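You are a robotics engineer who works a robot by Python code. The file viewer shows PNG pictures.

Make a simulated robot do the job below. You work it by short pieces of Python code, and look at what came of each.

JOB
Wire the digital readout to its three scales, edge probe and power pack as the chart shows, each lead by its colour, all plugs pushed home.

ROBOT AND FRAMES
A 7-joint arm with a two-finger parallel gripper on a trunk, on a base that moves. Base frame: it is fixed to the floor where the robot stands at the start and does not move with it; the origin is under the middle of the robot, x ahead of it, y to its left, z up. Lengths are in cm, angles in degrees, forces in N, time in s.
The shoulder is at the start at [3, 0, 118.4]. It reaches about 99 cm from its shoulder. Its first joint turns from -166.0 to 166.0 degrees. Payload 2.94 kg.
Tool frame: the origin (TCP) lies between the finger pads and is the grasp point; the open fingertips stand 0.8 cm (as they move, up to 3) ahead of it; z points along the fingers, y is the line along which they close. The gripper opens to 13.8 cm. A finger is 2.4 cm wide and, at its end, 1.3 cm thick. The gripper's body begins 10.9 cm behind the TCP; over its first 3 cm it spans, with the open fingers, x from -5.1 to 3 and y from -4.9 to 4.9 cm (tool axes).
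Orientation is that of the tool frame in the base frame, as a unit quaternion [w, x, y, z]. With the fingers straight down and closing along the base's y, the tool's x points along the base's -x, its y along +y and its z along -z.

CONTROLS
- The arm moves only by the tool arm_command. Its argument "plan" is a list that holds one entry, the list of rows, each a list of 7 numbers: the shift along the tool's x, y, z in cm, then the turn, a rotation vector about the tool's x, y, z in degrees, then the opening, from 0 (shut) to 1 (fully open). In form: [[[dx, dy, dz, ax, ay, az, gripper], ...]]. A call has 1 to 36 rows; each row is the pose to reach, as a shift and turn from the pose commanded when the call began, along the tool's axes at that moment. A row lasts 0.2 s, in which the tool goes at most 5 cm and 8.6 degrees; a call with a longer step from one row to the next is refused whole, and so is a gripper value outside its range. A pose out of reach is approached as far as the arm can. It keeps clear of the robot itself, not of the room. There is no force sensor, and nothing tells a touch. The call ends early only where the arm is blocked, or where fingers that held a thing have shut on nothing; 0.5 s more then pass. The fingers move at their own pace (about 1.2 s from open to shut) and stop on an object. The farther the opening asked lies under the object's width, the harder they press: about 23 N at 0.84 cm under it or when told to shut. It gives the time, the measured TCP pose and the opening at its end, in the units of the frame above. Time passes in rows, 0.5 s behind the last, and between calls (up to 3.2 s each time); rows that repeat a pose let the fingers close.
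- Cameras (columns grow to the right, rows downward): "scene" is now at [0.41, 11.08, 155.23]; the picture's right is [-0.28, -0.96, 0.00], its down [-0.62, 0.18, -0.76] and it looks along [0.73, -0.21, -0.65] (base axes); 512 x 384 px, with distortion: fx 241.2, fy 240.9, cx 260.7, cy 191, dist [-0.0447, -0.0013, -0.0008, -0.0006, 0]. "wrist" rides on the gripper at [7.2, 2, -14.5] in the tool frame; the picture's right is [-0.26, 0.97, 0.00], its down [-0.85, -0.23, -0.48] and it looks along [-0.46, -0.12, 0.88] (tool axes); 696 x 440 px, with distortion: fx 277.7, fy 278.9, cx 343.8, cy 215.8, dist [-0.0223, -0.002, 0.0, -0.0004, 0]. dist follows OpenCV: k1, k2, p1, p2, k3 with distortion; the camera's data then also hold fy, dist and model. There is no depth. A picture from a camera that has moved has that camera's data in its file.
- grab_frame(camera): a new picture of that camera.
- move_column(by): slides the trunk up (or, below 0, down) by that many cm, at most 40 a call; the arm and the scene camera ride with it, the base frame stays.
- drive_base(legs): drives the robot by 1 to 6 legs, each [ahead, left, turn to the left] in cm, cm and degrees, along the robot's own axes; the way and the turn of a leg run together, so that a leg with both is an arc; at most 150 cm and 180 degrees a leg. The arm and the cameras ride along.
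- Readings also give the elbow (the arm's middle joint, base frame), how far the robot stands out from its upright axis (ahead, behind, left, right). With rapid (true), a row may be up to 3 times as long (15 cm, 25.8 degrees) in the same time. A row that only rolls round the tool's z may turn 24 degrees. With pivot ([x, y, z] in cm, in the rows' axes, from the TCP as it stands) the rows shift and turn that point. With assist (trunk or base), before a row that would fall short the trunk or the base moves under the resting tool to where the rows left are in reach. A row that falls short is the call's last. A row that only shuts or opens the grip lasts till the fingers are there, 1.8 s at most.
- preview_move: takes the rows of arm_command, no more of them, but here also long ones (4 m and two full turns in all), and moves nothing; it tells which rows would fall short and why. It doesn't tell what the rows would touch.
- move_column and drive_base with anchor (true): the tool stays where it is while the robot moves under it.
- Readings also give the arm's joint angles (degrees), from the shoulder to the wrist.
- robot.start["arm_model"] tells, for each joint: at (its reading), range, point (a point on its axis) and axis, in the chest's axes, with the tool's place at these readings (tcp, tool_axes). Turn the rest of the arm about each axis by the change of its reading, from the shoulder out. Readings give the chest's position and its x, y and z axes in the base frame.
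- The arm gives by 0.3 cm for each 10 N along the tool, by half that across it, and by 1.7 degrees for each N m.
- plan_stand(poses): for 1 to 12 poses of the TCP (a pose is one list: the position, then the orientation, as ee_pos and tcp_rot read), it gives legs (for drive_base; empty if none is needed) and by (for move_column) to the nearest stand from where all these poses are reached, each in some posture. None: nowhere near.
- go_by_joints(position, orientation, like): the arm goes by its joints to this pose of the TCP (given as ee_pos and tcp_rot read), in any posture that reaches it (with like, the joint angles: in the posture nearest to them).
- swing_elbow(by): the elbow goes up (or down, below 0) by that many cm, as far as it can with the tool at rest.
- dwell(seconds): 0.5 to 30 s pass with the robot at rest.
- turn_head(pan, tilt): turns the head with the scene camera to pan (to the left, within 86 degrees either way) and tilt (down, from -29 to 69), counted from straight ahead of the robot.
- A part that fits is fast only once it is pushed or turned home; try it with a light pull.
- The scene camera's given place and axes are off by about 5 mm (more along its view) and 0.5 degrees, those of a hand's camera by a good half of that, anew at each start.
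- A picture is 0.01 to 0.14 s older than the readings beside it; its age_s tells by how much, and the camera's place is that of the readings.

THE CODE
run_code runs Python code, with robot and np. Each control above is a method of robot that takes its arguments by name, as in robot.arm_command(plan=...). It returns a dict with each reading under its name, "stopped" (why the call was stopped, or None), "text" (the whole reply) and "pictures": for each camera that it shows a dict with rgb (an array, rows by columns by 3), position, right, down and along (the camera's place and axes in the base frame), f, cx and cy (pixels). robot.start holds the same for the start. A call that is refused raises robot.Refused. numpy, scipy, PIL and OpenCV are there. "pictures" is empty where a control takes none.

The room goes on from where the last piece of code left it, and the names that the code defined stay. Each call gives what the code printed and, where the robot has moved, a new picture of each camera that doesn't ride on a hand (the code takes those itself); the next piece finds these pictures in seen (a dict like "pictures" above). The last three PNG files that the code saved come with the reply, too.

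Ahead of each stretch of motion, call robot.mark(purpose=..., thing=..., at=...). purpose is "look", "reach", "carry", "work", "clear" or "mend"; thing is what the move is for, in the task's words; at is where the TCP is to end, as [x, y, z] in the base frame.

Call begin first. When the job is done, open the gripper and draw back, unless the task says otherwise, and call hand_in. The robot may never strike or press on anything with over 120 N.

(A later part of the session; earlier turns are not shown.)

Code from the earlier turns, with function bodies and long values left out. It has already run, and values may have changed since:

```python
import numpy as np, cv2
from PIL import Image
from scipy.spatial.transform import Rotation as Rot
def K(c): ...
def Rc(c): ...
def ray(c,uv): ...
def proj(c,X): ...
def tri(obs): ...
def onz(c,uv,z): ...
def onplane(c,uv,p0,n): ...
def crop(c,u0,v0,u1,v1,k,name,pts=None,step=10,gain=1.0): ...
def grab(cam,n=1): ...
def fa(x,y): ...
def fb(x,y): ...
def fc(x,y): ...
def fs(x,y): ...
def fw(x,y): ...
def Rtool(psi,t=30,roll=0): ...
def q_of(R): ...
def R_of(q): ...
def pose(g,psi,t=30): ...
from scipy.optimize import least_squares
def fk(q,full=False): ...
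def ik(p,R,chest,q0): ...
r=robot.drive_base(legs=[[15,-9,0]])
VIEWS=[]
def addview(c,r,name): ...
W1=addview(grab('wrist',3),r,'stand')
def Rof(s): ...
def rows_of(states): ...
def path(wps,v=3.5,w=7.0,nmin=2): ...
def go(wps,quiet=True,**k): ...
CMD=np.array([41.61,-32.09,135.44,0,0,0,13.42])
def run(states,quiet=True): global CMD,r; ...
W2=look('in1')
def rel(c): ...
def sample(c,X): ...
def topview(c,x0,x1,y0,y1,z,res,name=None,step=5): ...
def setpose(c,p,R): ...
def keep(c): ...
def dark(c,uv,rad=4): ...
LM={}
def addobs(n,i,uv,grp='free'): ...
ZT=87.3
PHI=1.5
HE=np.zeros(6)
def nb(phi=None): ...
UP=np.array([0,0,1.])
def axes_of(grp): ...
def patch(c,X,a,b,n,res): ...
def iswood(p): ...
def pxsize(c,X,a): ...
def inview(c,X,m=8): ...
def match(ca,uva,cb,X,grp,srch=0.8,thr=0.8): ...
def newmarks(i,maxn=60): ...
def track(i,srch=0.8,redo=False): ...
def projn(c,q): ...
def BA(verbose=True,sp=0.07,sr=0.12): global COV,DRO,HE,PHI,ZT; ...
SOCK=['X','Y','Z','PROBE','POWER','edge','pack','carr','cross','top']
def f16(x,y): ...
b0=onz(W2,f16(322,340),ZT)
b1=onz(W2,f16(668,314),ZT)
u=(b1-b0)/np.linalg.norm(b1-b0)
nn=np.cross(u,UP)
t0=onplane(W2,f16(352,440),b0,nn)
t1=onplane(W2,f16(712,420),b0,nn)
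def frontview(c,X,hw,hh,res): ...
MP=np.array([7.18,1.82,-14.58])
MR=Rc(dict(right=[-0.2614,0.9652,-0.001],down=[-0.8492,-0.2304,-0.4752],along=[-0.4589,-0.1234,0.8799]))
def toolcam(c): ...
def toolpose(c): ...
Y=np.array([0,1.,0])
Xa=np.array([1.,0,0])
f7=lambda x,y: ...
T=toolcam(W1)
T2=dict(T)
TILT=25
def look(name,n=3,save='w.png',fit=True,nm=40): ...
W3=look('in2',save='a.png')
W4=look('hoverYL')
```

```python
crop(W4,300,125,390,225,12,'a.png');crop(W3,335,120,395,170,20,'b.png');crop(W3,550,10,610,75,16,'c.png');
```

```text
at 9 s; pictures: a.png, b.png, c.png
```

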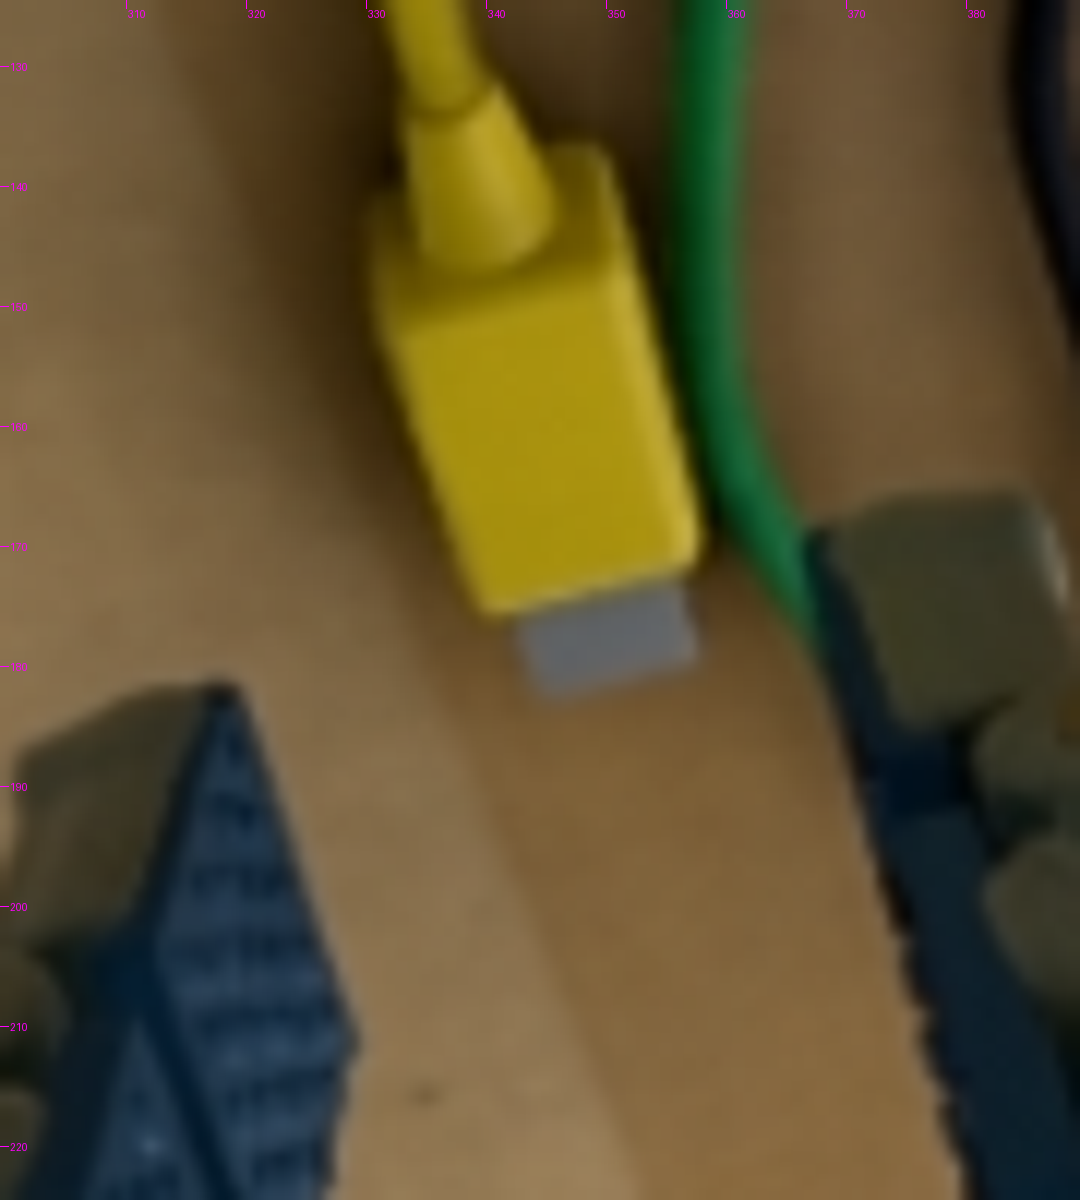

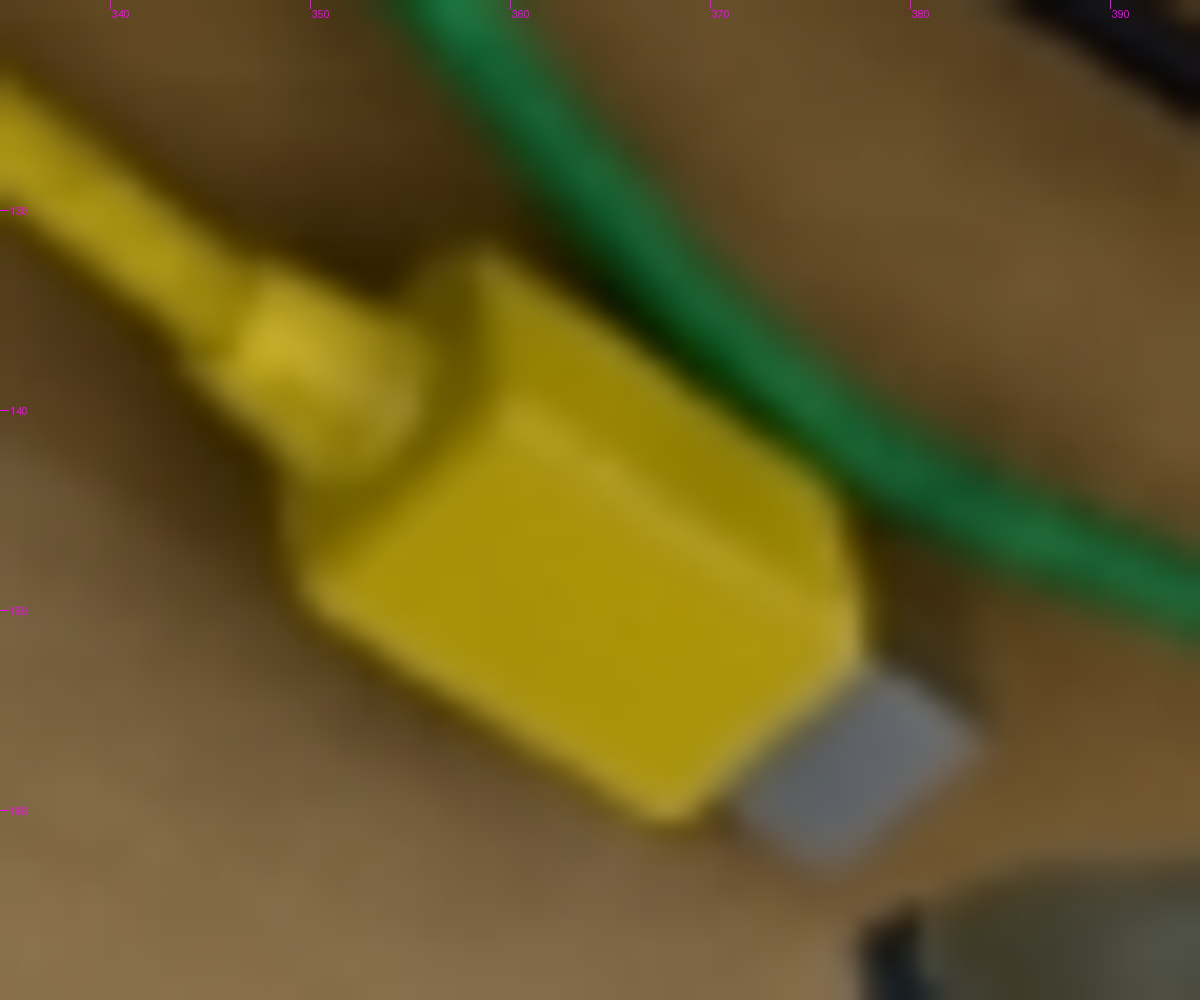

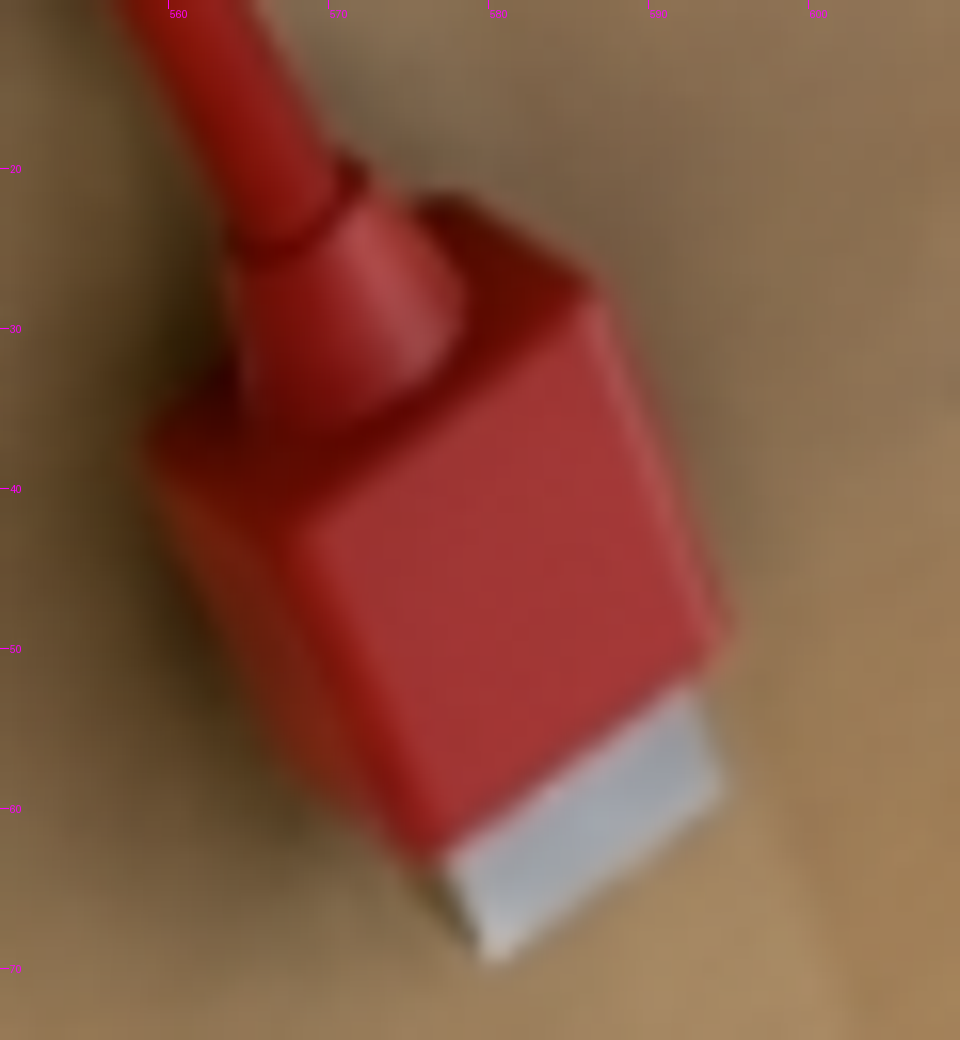

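```python
def F(u0,v0,k): return lambda x,y:(u0+x/k-.5,v0+y/k-.5)
f4=F(300,125,12);f3=F(335,120,20)
cs={'noseL':[(W2,f16(845,402)),(W3,f3(985,742)),(W4,f4(703,660))],'noseR':[(W2,f16(797,548)),(W3,f3(833,878)),(W4,f4(540,703))],
'ftL':[(W2,f16(714,420)),(W3,f3(872,645)),(W4,f4(703,562))],'ftR':[(W2,f16(660,596)),(W3,f3(672,840)),(W4,f4(482,622))],
'rtL':[(W2,f16(348,440)),(W3,f3(495,405)),(W4,f4(622,268))],'rtR':[(W2,f16(322,616)),(W3,f3(288,600)),(W4,f4(378,335))],
'rbL':[(W2,f16(318,338)),(W3,f3(478,232)),(W4,f4(603,135))]}
for k,o in cs.items(): X,res=tri(o);print(k,X.round(2),res)
T=toolcam(W4);T2=dict(T);T2['position']=T['position']-[0,3.13,0]
print(tri([(T,f4(240,682)),(T2,f4(803,533))]))
for p in [(240,682),(360,1045)]: print(onplane(T,f4(*p),[0,-1.565,0],Y).round(2),onz(T,f4(*p),3.0).round(2))
print(onz(T,f4(803,533),3.0).round(2))
print('green',[onz(W4,f4(*p),ZT+.22).round(2) for p in [(672,200),(745,200),(675,350),(748,350),(715,490),(775,470)]])
```

```text
noseL [70.69 -6.82 89.28] [array([-0.12,  0.28]), array([ 0.4 , -0.32]), array([-0.25,  0.03])]
noseR [71.87 -6.86 89.36] [array([ 0.01, -0.04]), array([-0.07, -0.  ]), array([0.03, 0.06])]
ftL [70.5  -8.02 89.57] [array([-0.34, -0.24]), array([0.25, 0.13]), array([-0.23,  0.33])]
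ftR [72.05 -8.   89.6 ] [array([-0.03, -0.08]), array([-0.1 , -0.11]), array([-0.01,  0.29])]
rtL [ 70.47 -10.81  89.7 ] [array([0.18, 0.27]), array([ 0.06, -0.16]), array([ 0.02, -0.33])]
rtR [ 72.05 -10.7   89.6 ] [array([-0.09, -0.01]), array([0.26, 0.3 ]), array([-0.08, -0.38])]
rbL [ 70.43 -10.76  88.42] [array([-0.05, -0.31]), array([-0.32,  0.18]), array([0.15, 0.34])]
(array([ 1.26315242, -1.5496466 ,  2.11403127]), [array([-0.02, -0.08]), array([0.02, 0.08])])
[ 1.23 -1.56  2.19] [ 0.94 -1.73  3.  ]
[-1.04 -1.56  2.13] [-1.46 -1.74  3.  ]
[0.96 1.57 3.  ]
green [array([ 70.1 , -10.19,  88.47]), array([ 69.65, -10.04,  88.47]), array([70.33, -8.96, 88.47]), array([69.85, -8.8 , 88.47]), array([70.31, -7.62, 88.47]), array([69.86, -7.66, 88.47])]
at 9 s; pictures: none, as the robot has not moved
```

```python
a=crop(W1,200,205,260,285,8,None);b=crop(W1,450,145,510,225,8,None)
Image.fromarray(np.hstack([np.array(a),np.array(b)])).save('a.png')
T=toolcam(W4)
for x in (1.0,1.1,1.2):
    print(x,[onplane(T,p,[x,0,0],Xa)[1:].round(2) for p in (fw(471,432),fw(924,316),f7(288,318),f7(1035,122),f4(240,682),f4(803,533))],[onplane(T,p,[x-2.35,0,0],Xa)[1:].round(2) for p in (fw(502,490),f7(368,520),f4(360,1045))])
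```

```text
1.0 [array([-7.16,  0.67]), array([7.01, 0.7 ]), array([-3.74,  2.64]), array([3.62, 2.68]), array([-1.69,  2.84]), array([1.57, 2.87])] [array([-7.18,  0.76]), array([-3.76,  2.7 ]), array([-1.69,  2.77])]
1.1 [array([-7.01,  0.42]), array([6.92, 0.45]), array([-3.65,  2.36]), array([3.59, 2.4 ]), array([-1.64,  2.56]), array([1.57, 2.59])] [array([-7.08,  0.58]), array([-3.69,  2.49]), array([-1.65,  2.57])]
1.2 [array([-6.87,  0.17]), array([6.84, 0.2 ]), array([-3.56,  2.08]), array([3.56, 2.12]), array([-1.58,  2.28]), array([1.58, 2.31])] [array([-6.97,  0.39]), array([-3.63,  2.29]), array([-1.61,  2.36])]
at 9 s; pictures: a.png
```

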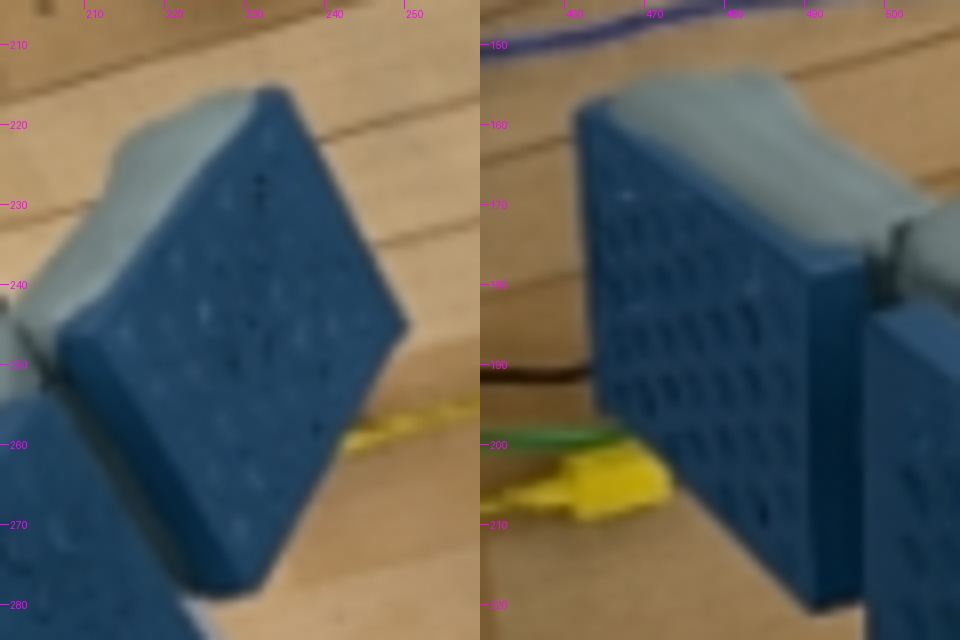

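```python
go([[71.38,-10.45,91.45,89.85,TILT,0,3.0]],v=2.0);W5=look('atYL',save=None)
crop(W5,295,135,400,245,10,'a.png');
```

```text
cmd [ 71.38 -10.45  91.45  89.85  25.     0.     3.  ] ee-cmd [-0.04 -0.08  0.22] w 3.13 q [15.0, 48.0, 1.9, 89.8, 29.5, 52.5, -123.9] chest [14.81, -8.95, 118.29]
HE [-0.066  0.045 -0.231 -0.186 -0.324  0.114] +- [0.09 0.2  0.14 0.07 0.13 0.13] ZT 88.25 PHI 1.05 DRO 85.04 [0.26 0.31 0.13] obs 307 med px 0.11 bad 7 last dx [ 0.05 -0.01 -0.01  0.05 -0.    0.01]
atYL 5 tracked 34 new 20 tool-cmd [-0.14 -0.09  0.17] [0.14 0.12 0.09]
at 11 s; pictures: scene, a.png
```

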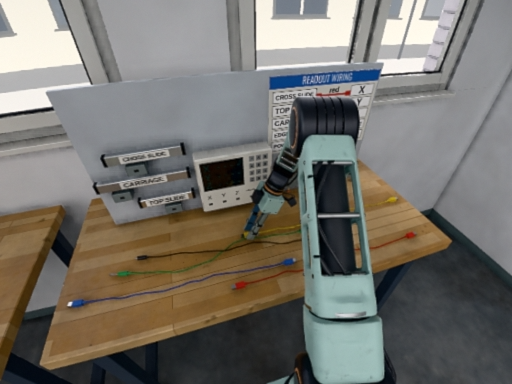

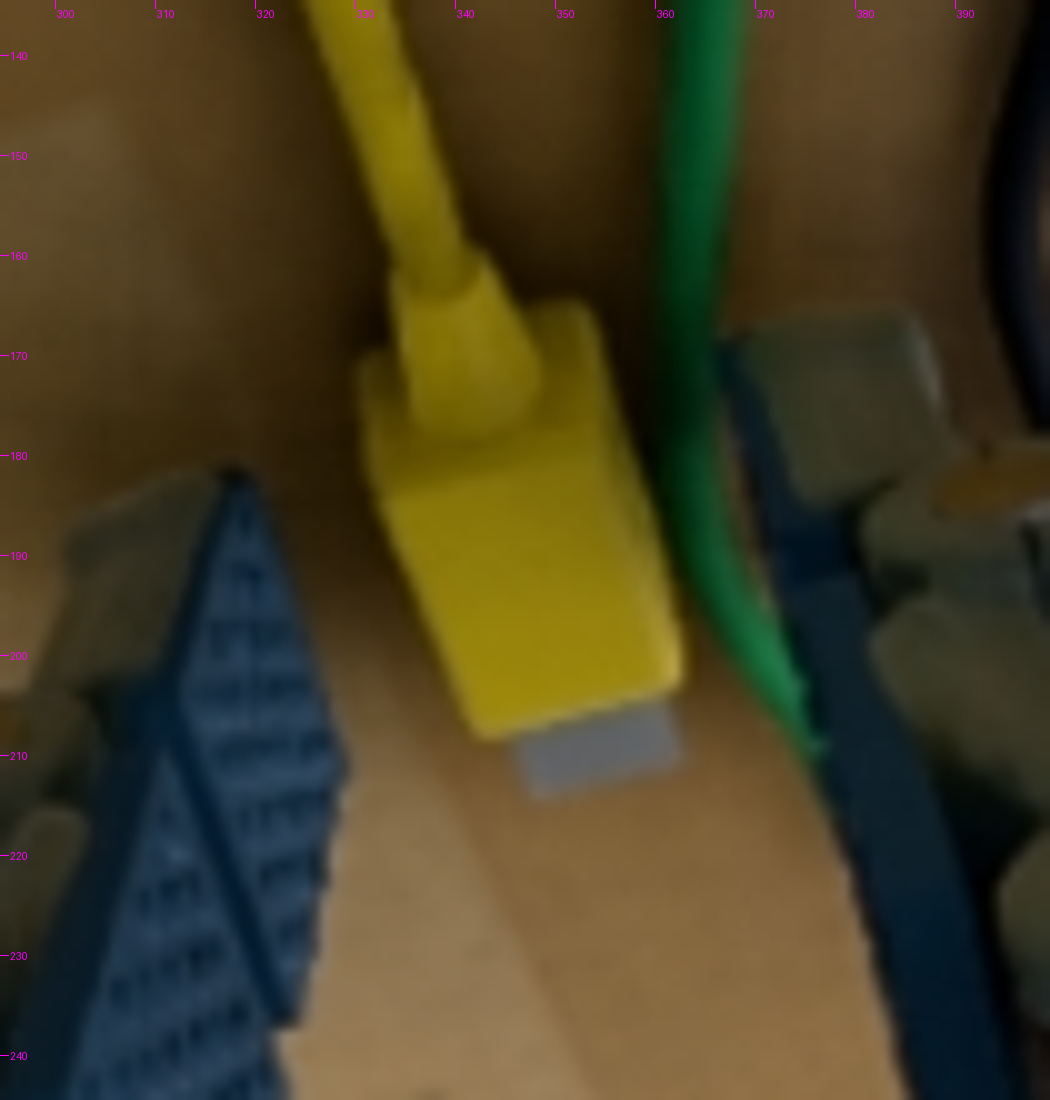

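```python
def grip(w):
    s=CMD.copy();s[6]=w;return run([s])
grip(0);W6=look('gripYL',save=None,nm=0)
crop(W6,295,135,400,245,10,'a.png',gain=1.3);
```

```text
cmd [ 71.38 -10.45  91.45  89.85  25.     0.     0.  ] ee-cmd [-0.04 -0.08  0.23] w 1.6 q [15.0, 48.0, 1.9, 89.8, 29.5, 52.5, -123.9] chest [14.82, -8.95, 118.29]
HE [-0.074  0.04  -0.242 -0.197 -0.318  0.108] +- [0.09 0.19 0.13 0.06 0.13 0.12] ZT 88.26 PHI 1.04 DRO 85.03 [0.25 0.3  0.12] obs 358 med px 0.11 bad 8 last dx [ 0.03 -0.02 -0.01  0.04 -0.01  0.01]
gripYL 6 tracked 41 new 0 tool-cmd [-0.16 -0.1   0.18] [0.13 0.1  0.08]
at 11 s; pictures: scene, a.png
```

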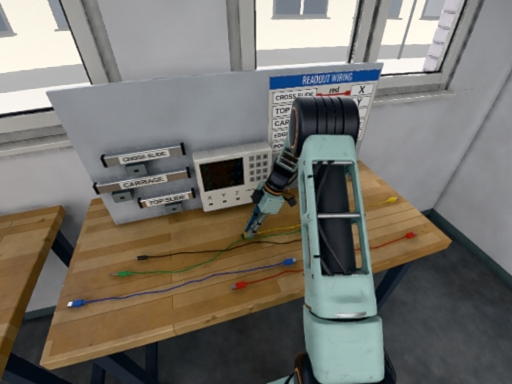

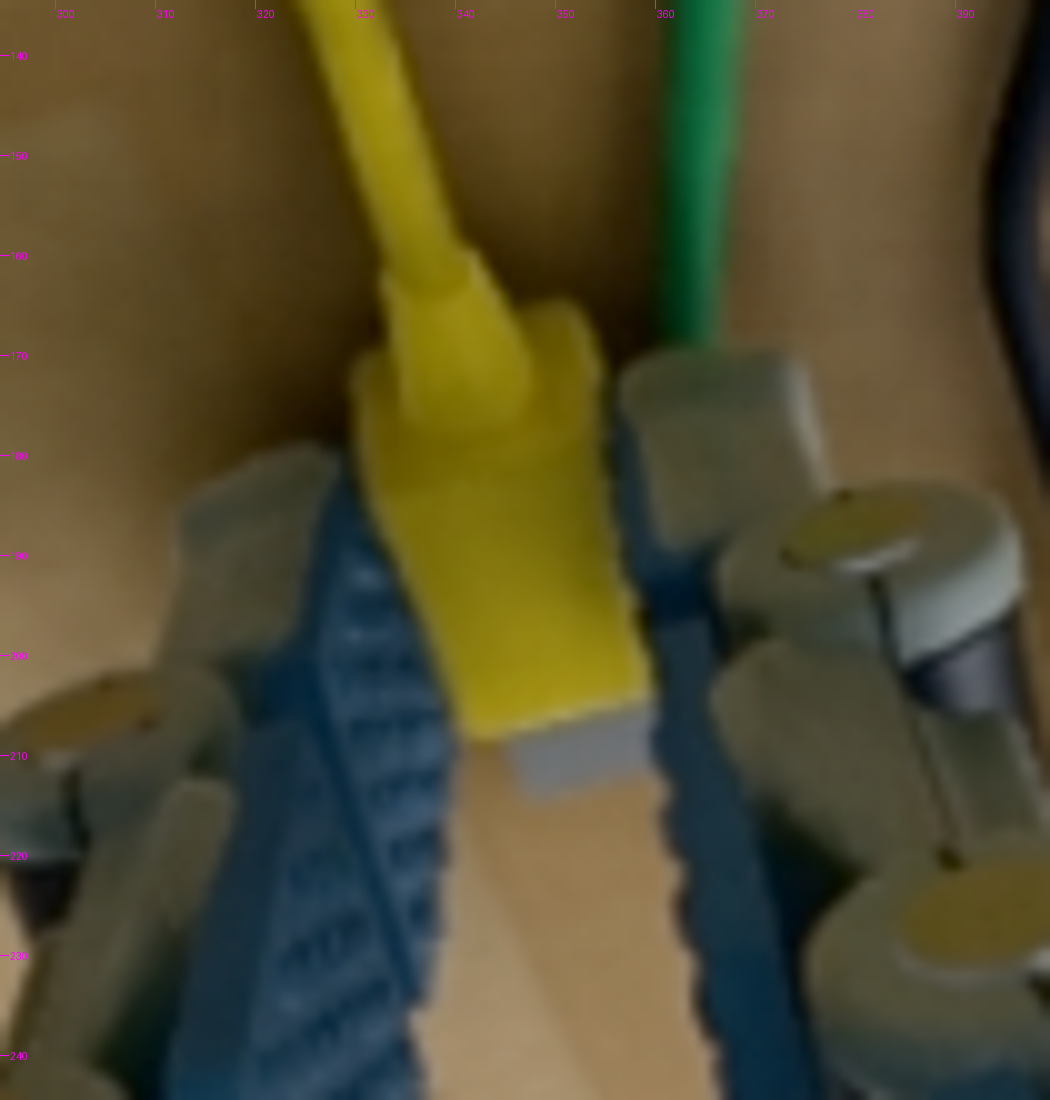

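```python
f5=F(295,135,10)
cs['noseL'].append((W5,f5(687,762)));cs['noseR'].append((W5,f5(531,803)));cs['ftL'].append((W5,f5(690,688)));cs['ftR'].append((W5,f5(478,746)))
Q={k:tri(o)[0] for k,o in cs.items()};print({k:v.round(2) for k,v in Q.items()},ZT)
p,R=toolpose(W6)
tip=(Q['noseL']+Q['noseR'])/2-[0,0,0.4]
TIP=R.T@(tip-p);print('tip in tool',TIP.round(3),'heading in tool',R.T@np.array([0,1,0]))
robot.mark(purpose='carry',thing='yellow lead to the top slide',at=[84.3,15.2,96.4])
go([[71.8,-8.5,95.5,88,TILT,0,0],[73.5,3,97.5,50,TILT,0,0],[77,11.5,97.5,15,TILT,0,0]])
W7=look('toTop')
```

```text
{'noseL': array([70.66, -6.85, 89.32]), 'noseR': array([71.86, -6.88, 89.37]), 'ftL': array([70.46, -8.06, 89.61]), 'ftR': array([72.02, -8.03, 89.63]), 'rtL': array([ 70.45, -10.84,  89.72]), 'rtR': array([ 72.03, -10.73,  89.61]), 'rbL': array([ 70.4 , -10.78,  88.44])} 88.25765994386427
tip in tool [-2.189 -0.042  3.994] heading in tool [-0.90535507  0.00114741  0.42465383]
cmd [77.  11.5 97.5 15.  25.   0.   0. ] ee-cmd [-0.01  0.    0.02] w 1.6 q [-40.6, 40.0, -27.5, 99.5, 38.9, 22.6, -26.1] chest [14.82, -8.95, 118.31]
HE [-0.117  0.011 -0.208 -0.159 -0.28   0.082] +- [0.06 0.17 0.12 0.05 0.09 0.09] ZT 88.15 PHI 1.12 DRO 85.03 [0.22 0.17 0.06] obs 391 med px 0.12 bad 9 last dx [ 0.01 -0.03  0.05  0.02  0.06 -0.03]
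toTop 7 tracked 31 new 7 tool-cmd [-0.03  0.04  0.04] [-0.15 -0.27  0.14]
at 15 s; pictures: scene, w.png
```

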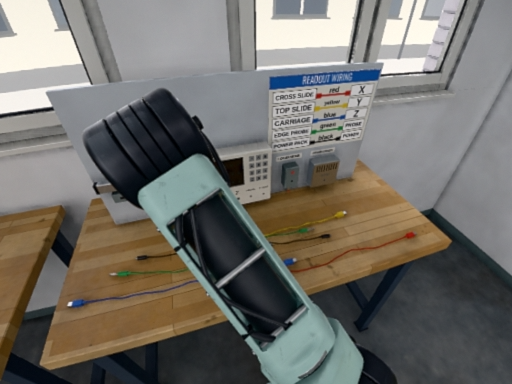

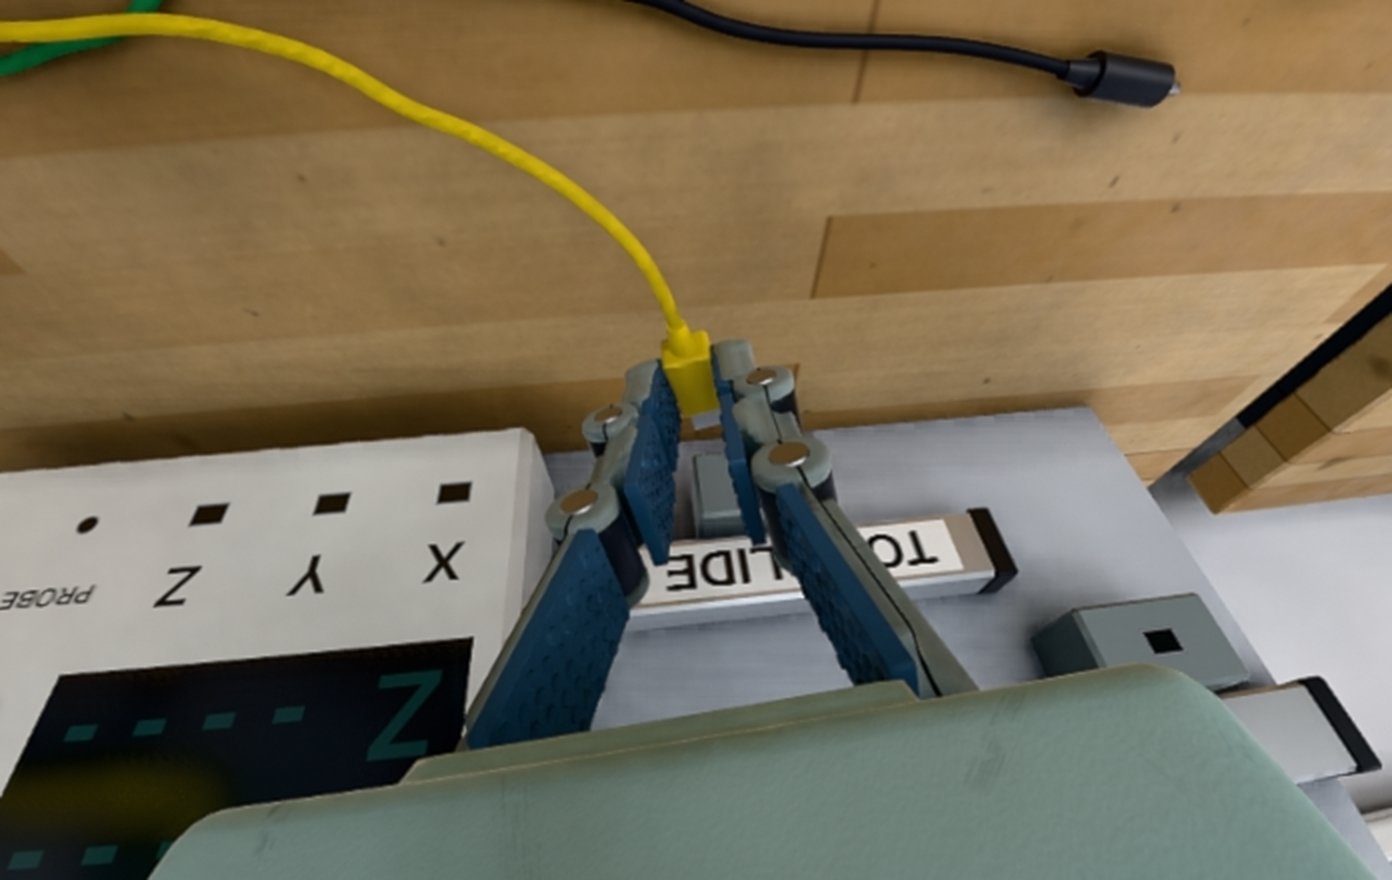

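```python
from scipy.special import erf
RECT=['X','Y','Z','top','carr','cross']
def sockfit(c,n,X=None):
    X=LM[n]['X'] if X is None else X
    if not inview(c,X,10): return None
    nn,l=nb();hw,hh=(1.1,0.95) if n in RECT else (0.85,0.85);res=0.025
    g=frontview(c,X,hw,hh,res).astype(float).mean(2)
    a=np.arange(hh,-hh-1e-9,-res)[:,None];b=np.arange(hw,-hw-1e-9,-res)[None,:]
    sa,sb=pxsize(c,X,UP),pxsize(c,X,l)
    def model(p):
        if n in RECT: m=.25*(erf((p[2]+b-p[0])/(sb*p[6]))+erf((p[2]-b+p[0])/(sb*p[6])))*(erf((p[3]+a-p[1])/(sa*p[6]))+erf((p[3]-a+p[1])/(sa*p[6])))
        else: m=.5*(1+erf((1-np.hypot((b-p[0])/p[2],(a-p[1])/p[3]))*.36/((sa+sb)/2*p[6])))
        return p[4]+(p[5]-p[4])*m
    p0=[0,0]+([.66,.47] if n in RECT else [.36,.36])+[np.percentile(g,80),g.min(),1]
    s=least_squares(lambda p:(model(p)-g).ravel(),p0,max_nfev=40);p=s.x;q=np.sqrt(np.mean(s.fun**2))/max(p[4]-p[5],1e-3)
    if q>0.06 or abs(p[2]-p0[2])>.12 or abs(p[3]-p0[3])>.12 or np.hypot(p[0],p[1])>.5 or p[4]-p[5]<25: return None
    return proj(c,X+p[0]*l+p[1]*UP)[0],p,q
def socks(i,pr=False):
    for n in SOCK:
        LM[n]['obs'].pop(i,None);s=sockfit(VIEWS[i],n)
        if s is not None:
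            LM[n]['obs'][i]=s[0]
            if pr: print(n,s[1][:4].round(3),round(s[2],3))
def track(i,srch=0.8,redo=False):
    c=VIEWS[i];k=0
    for n,L in LM.items():
        if n in SOCK: continue
        first=next(iter(L['obs']))
        if i==first or (i in L['obs'] and not redo): continue
        L['obs'].pop(i,None)
        if not inview(c,L['X']): continue
        j=min(L['obs'],key=lambda j:np.linalg.norm(VIEWS[j]['position']-L['X'])*(0.8 if j==first else 1))
        uv=match(VIEWS[j],L['obs'][j],c,L['X'],L['grp'],srch,0.85 if L['grp']=='tab' else 0.93)
        if uv is not None: L['obs'][i]=uv;k+=1
    socks(i);return k
for i in range(len(VIEWS)): socks(i,i==7)
BA()
def showsocks():
    for n in SOCK: print(n,LM[n]['X'].round(2),{i:tuple((proj(VIEWS[i],LM[n]['X'])[0]-uv).round(1).tolist()) for i,uv in LM[n]['obs'].items()})
showsocks()
Q={k:tri(o)[0] for k,o in cs.items()};print({k:v.round(2) for k,v in Q.items()},ZT)
p,R=toolpose(W6);tip=(Q['noseL']+Q['noseR'])/2-[0,0,0.4];TIP=R.T@(tip-p);print(TIP)
Image.fromarray(np.hstack([np.array(crop(c,320,155,375,225,12,None,gain=1.3)) for c in (W6,W7)])).save('a.png')
```

```text
X [ 0.011 -0.004  0.671  0.471] 0.022
Y [0.007 0.004 0.667 0.472] 0.021
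Z [0.009 0.001 0.667 0.472] 0.021
PROBE [ 0.005 -0.006  0.385  0.38 ] 0.019
carr [ 0.002 -0.016  0.618  0.424] 0.028
HE [-0.116  0.011 -0.209 -0.16  -0.282  0.084] +- [0.06 0.17 0.12 0.05 0.09 0.09] ZT 88.15 PHI 1.11 DRO 85.03 [0.22 0.17 0.06] obs 392 med px 0.11 bad 9 last dx [ 0.01 -0.03  0.05  0.02  0.06 -0.03]
X [85.    1.51 94.37] {0: (-0.1, 0.0), 3: (0.0, 0.0), 7: (0.0, -0.0)}
Y [85.1  -3.71 94.37] {0: (-0.1, -0.0), 1: (-0.0, 0.1), 3: (0.0, 0.0), 4: (-0.1, -0.0), 5: (0.0, 0.0), 6: (0.1, 0.0), 7: (-0.0, -0.1)}
Z [85.2  -8.92 94.38] {0: (-0.1, 0.1), 1: (-0.0, -0.0), 4: (-0.1, -0.1), 5: (0.0, 0.0), 6: (0.1, 0.0), 7: (-0.0, -0.0)}
PROBE [ 85.3  -14.12  94.38] {0: (-0.1, -0.0), 1: (-0.1, -0.0), 2: (-0.0, 0.0), 4: (-0.0, -0.1), 5: (0.0, 0.0), 6: (0.1, 0.1), 7: (-0.1, -0.0)}
POWER [ 85.4  -19.32  94.38] {0: (-0.0, 0.0), 1: (-0.1, -0.1), 2: (0.0, 0.0), 3: (0.0, -0.0)}
edge [ 87.28 -31.92  96.6 ] {0: (-0.0, -0.0), 1: (0.0, 0.0)}
pack [ 86.89 -46.87  94.22] {0: (-0.1, -0.1), 1: (-0.0, -0.1), 2: (0.1, 0.1)}
carr [ 86.36  30.19 103.35] {0: (0.0, 0.0), 1: (0.1, -0.1), 2: (0.1, 0.1), 7: (-0.1, -0.0)}
cross [ 86.5   22.67 112.86] {0: (0.0, -0.0), 2: (-0.0, 0.0)}
top [86.79 15.27 93.73] {2: (0.0, 0.0), 3: (0.0, -0.0)}
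{'noseL': array([70.68, -6.84, 89.22]), 'noseR': array([71.87, -6.87, 89.28]), 'ftL': array([70.48, -8.04, 89.51]), 'ftR': array([72.04, -8.01, 89.53]), 'rtL': array([ 70.47, -10.82,  89.63]), 'rtR': array([ 72.05, -10.71,  89.52]), 'rbL': array([ 70.42, -10.77,  88.34])} 88.15362436429717
[-2.17359625 -0.0657697   4.07093668]
at 15 s; pictures: a.png
```

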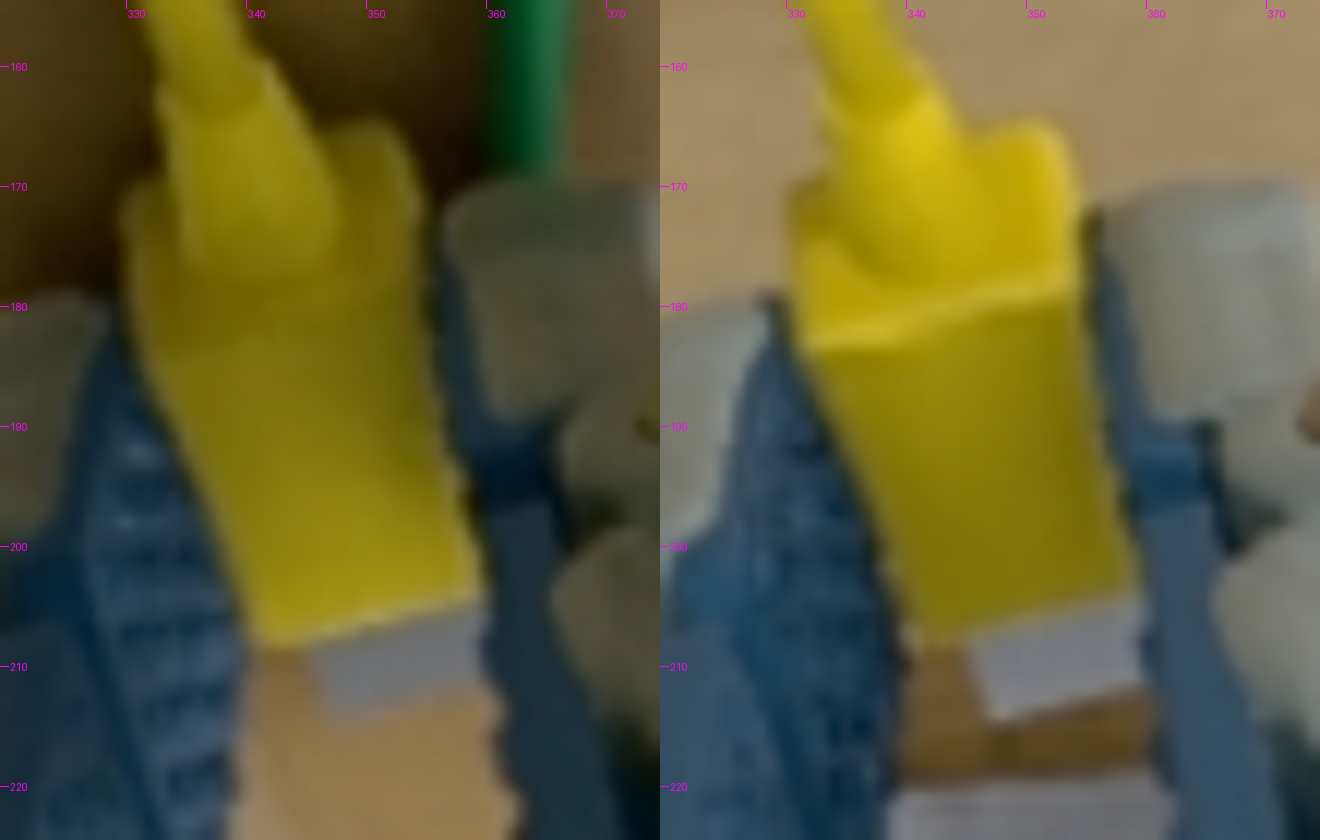

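```python
OFF=np.array([-0.03,0.04,0.04])
def presock(n,d,t=None,w=0,dz=0,psi=None,roll=0):
    t=TILT if t is None else t;psi=PHI if psi is None else psi
    R=Rtool(psi,t,roll);return np.r_[LM[n]['X']-d*nb()[0]+[0,0,dz]-R@TIP-OFF,psi,t,roll,w]
LM['top']['X']=onplane(W2,LM['top']['obs'][2],LM['carr']['X'],nb()[0]);print(LM['top']['X'])
a=presock('top',2.5);a[3]=4
go([a,presock('top',1.0)],v=2.5);W8=look('preTop',save=None)
print(LM['top'])
def sockpts(c,n):
    _,l=nb();X=LM[n]['X']
    if n in RECT: return proj(c,[X+sy*.668*l+sz*.472*UP for sy in(-1,1) for sz in(-1,1)])
    rr=.385 if n in('PROBE','edge') else .345
    return proj(c,[X+rr*(np.cos(a)*l+np.sin(a)*UP) for a in np.arange(8)*np.pi/4])
crop(W8,320,180,380,250,16,'a.png',pts=sockpts(W8,'top'),gain=1.3);
```

```text
[86.64975412 15.12647942 93.81290193]
cmd [81.99 15.06 96.54  1.11 25.    0.    0.  ] ee-cmd [0.05 0.06 0.11] w 1.6 q [-48.9, 53.1, -39.3, 82.9, 37.7, 32.2, -1.1] chest [14.82, -8.94, 118.31]
HE [-0.107  0.039 -0.188 -0.138 -0.229  0.03 ] +- [0.06 0.17 0.12 0.05 0.08 0.08] ZT 88.14 PHI 1.23 DRO 84.99 [0.22 0.14 0.05] obs 420 med px 0.11 bad 11 last dx [ 0.07 -0.03  0.1   0.02 -0.04 -0.1 ]
preTop 8 tracked 20 new 14 tool-cmd [-0.02  0.07  0.03] [ 0.06 -0.2  -0.05]
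{'X': array([86.72289307, 15.31465458, 93.71224773]), 'grp': 'free', 'obs': {2: array([536.74685216, 194.12570446]), 3: array([405.31140496, 286.7183656 ])}, 'sd': array([0.22254775, 0.25802072, 0.25431492])}
at 17 s; pictures: scene, a.png
```

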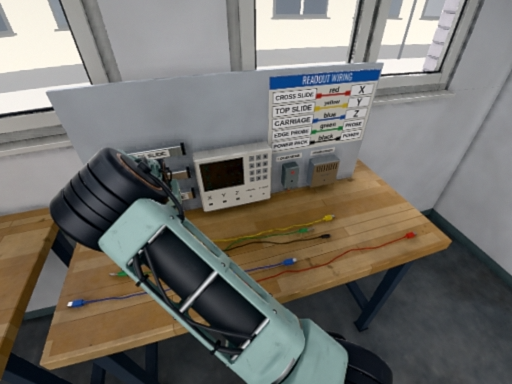

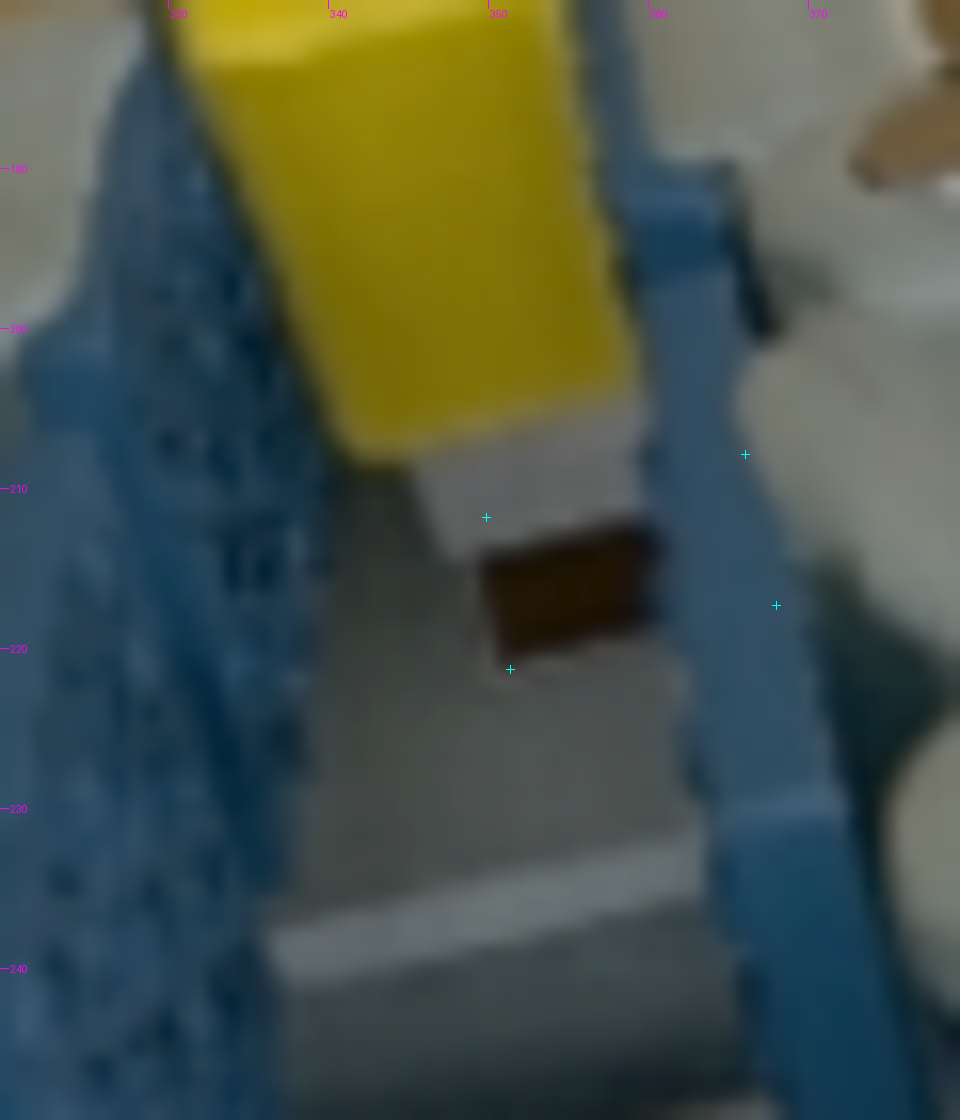

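```python
f8=F(320,180,16)
def addcorner(i,n,uv):
    c=VIEWS[i];LM[n]['obs'][i]=proj(c,LM[n]['X'])[0]+np.array(uv)-sockpts(c,n)[1]
addcorner(8,'top',f8(498,660));BA();showsocks()
Q={k:tri(o)[0] for k,o in cs.items()};print({k:v.round(2) for k,v in Q.items()},ZT)
p,R=toolpose(W6);tip=(Q['noseL']+Q['noseR'])/2-[0,0,0.4];TIP=R.T@(tip-p);print(TIP,tip[2]-ZT)
def tiperr(c,n):
    p,R=toolpose(c);nn,l=nb();d=LM[n]['X']-(p+R@TIP);return np.array([d@nn,d@l,d[2]])
print('socket - tip (fwd,left,up)',tiperr(W8,'top').round(3))
p,R=toolpose(W8);nn,l=nb();cr=p+R@TIP-0.595*l+0.4*UP;print(proj(W8,cr),f8(452,566),(onz(W8,f8(452,566),cr[2])-cr).round(3))
```

```text
HE [-0.106  0.039 -0.186 -0.137 -0.23   0.034] +- [0.06 0.17 0.12 0.05 0.08 0.08] ZT 88.14 PHI 1.22 DRO 84.99 [0.22 0.14 0.05] obs 421 med px 0.11 bad 11 last dx [ 0.07 -0.03  0.1   0.02 -0.04 -0.1 ]
X [84.96  1.56 94.36] {0: (-0.1, 0.1), 3: (0.0, 0.1), 7: (-0.0, -0.0), 8: (0.0, -0.0)}
Y [85.07 -3.65 94.36] {0: (-0.1, 0.0), 1: (-0.0, 0.1), 3: (0.1, 0.1), 4: (-0.1, -0.0), 5: (0.0, 0.0), 6: (0.1, 0.0), 7: (-0.0, -0.0), 8: (-0.0, -0.0)}
Z [85.18 -8.86 94.36] {0: (-0.1, 0.1), 1: (0.0, -0.0), 4: (-0.1, -0.1), 5: (0.1, 0.0), 6: (0.1, 0.0), 7: (-0.0, 0.0), 8: (-0.0, 0.0)}
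PROBE [ 85.29 -14.06  94.37] {0: (-0.1, -0.0), 1: (-0.0, 0.0), 2: (-0.0, 0.0), 4: (-0.0, -0.1), 5: (0.0, 0.0), 6: (0.1, 0.0), 7: (-0.1, 0.0), 8: (-0.0, 0.1)}
POWER [ 85.4  -19.26  94.36] {0: (0.0, 0.0), 1: (-0.1, -0.1), 2: (0.0, 0.1), 3: (0.0, -0.0)}
edge [ 87.3  -31.85  96.58] {0: (-0.0, -0.0), 1: (0.0, 0.0)}
pack [ 86.93 -46.8   94.21] {0: (-0.1, -0.1), 1: (-0.0, -0.1), 2: (0.1, 0.1)}
carr [ 86.28  30.25 103.31] {0: (0.0, 0.0), 1: (0.0, -0.1), 2: (0.1, 0.1), 7: (-0.0, -0.1), 8: (0.0, 0.0)}
cross [ 86.44  22.74 112.82] {0: (0.0, -0.0), 2: (-0.0, 0.0)}
top [86.66 15.27 93.71] {2: (-0.0, -0.2), 3: (0.1, -0.2), 8: (0.0, 0.2)}
{'noseL': array([70.65, -6.8 , 89.21]), 'noseR': array([71.85, -6.83, 89.27]), 'ftL': array([70.46, -8.01, 89.5 ]), 'ftR': array([72.02, -7.97, 89.52]), 'rtL': array([ 70.45, -10.79,  89.62]), 'rtR': array([ 72.04, -10.67,  89.51]), 'rbL': array([ 70.41, -10.74,  88.33])} 88.14132626995189
[-2.2065919  -0.04545581  4.07907067] 0.6965237472167871
socket - tip (fwd,left,up) [ 0.96   0.085 -0.118]
[[347.72337916 214.46750592]] (347.75, 214.875) [ 0.05  -0.009  0.   ]
at 17 s; pictures: none, as the robot has not moved
```

```python
def shifted(f=0,l_=0,u=0,w=None,base=None):
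    nn,l=nb();s=(CMD if base is None else base).copy();s[:3]+=f*nn+l_*l+u*UP
    if w is not None: s[6]=w
    return s
robot.mark(purpose='work',thing='yellow plug into the top slide socket',at=[float(a) for a in shifted(2.2,.09,-.09)[:3]])
run([shifted(f,.09,-.09) for f in (.45,.8,1.1,1.35)])
W9=look('inTop',save=None,nm=0);print(tiperr(W9,'top').round(3))
def side(cs_,name='a.png',box=(320,155,380,245),k=10): Image.fromarray(np.hstack([np.array(crop(c,*box,k,None,gain=1.3)) for c in cs_])).save(name)
side([W8,W9])
```

```text
cmd [83.34 15.18 96.45  1.11 25.    0.    0.  ] ee-cmd [-0.13  0.04  0.11] w 1.6 q [-47.5, 54.8, -39.2, 79.5, 37.5, 34.0, -0.5] chest [14.79, -8.95, 118.31]
HE [-0.116  0.043 -0.177 -0.148 -0.215  0.018] +- [0.05 0.17 0.12 0.05 0.08 0.07] ZT 88.14 PHI 1.24 DRO 85.00 [0.21 0.13 0.05] obs 461 med px 0.11 bad 11 last dx [ 0.01 -0.04 -0.02 -0.05 -0.07 -0.03]
inTop 9 tracked 26 new 0 tool-cmd [-0.19  0.08  0.07] [0.05 0.09 0.  ]
[-0.205 -0.    -0.046]
at 18 s; pictures: scene, a.png
```

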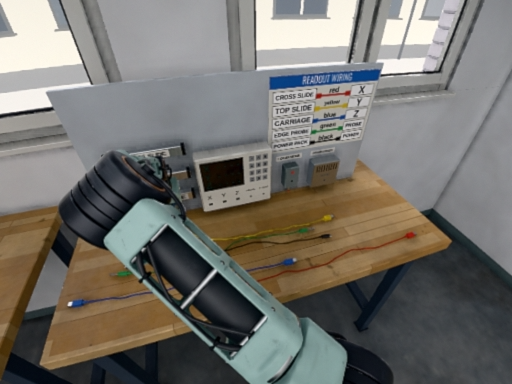

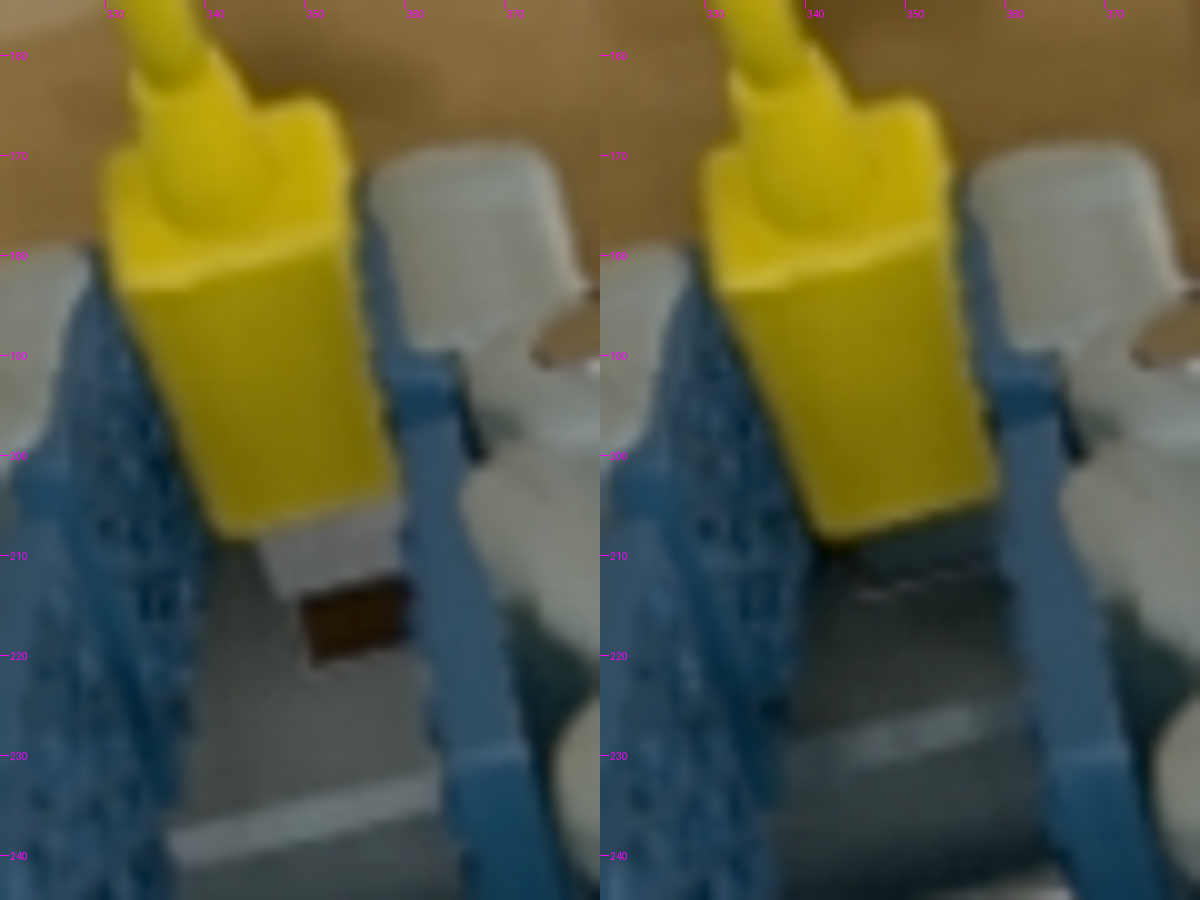

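```python
run([shifted(f,0,-.04) for f in (.2,.4)])
W10=look('inTop2',save=None,nm=0);print(tiperr(W10,'top').round(3));side([W9,W10])
```

```text
cmd [83.74 15.19 96.41  1.11 25.    0.    0.  ] ee-cmd [-0.22  0.05  0.12] w 1.6 q [-47.1, 55.2, -39.2, 78.5, 37.4, 34.6, -0.4] chest [14.79, -8.94, 118.31]
HE [-0.128  0.028 -0.173 -0.156 -0.218  0.016] +- [0.05 0.17 0.12 0.05 0.07 0.07] ZT 88.12 PHI 1.24 DRO 85.02 [0.21 0.13 0.04] obs 493 med px 0.11 bad 12 last dx [-0.05 -0.04  0.01 -0.01 -0.01 -0.02]
inTop2 10 tracked 28 new 0 tool-cmd [-0.25  0.1   0.11] [ 0.07  0.22 -0.02]
[-0.522 -0.013 -0.062]
at 19 s; pictures: scene, a.png
```

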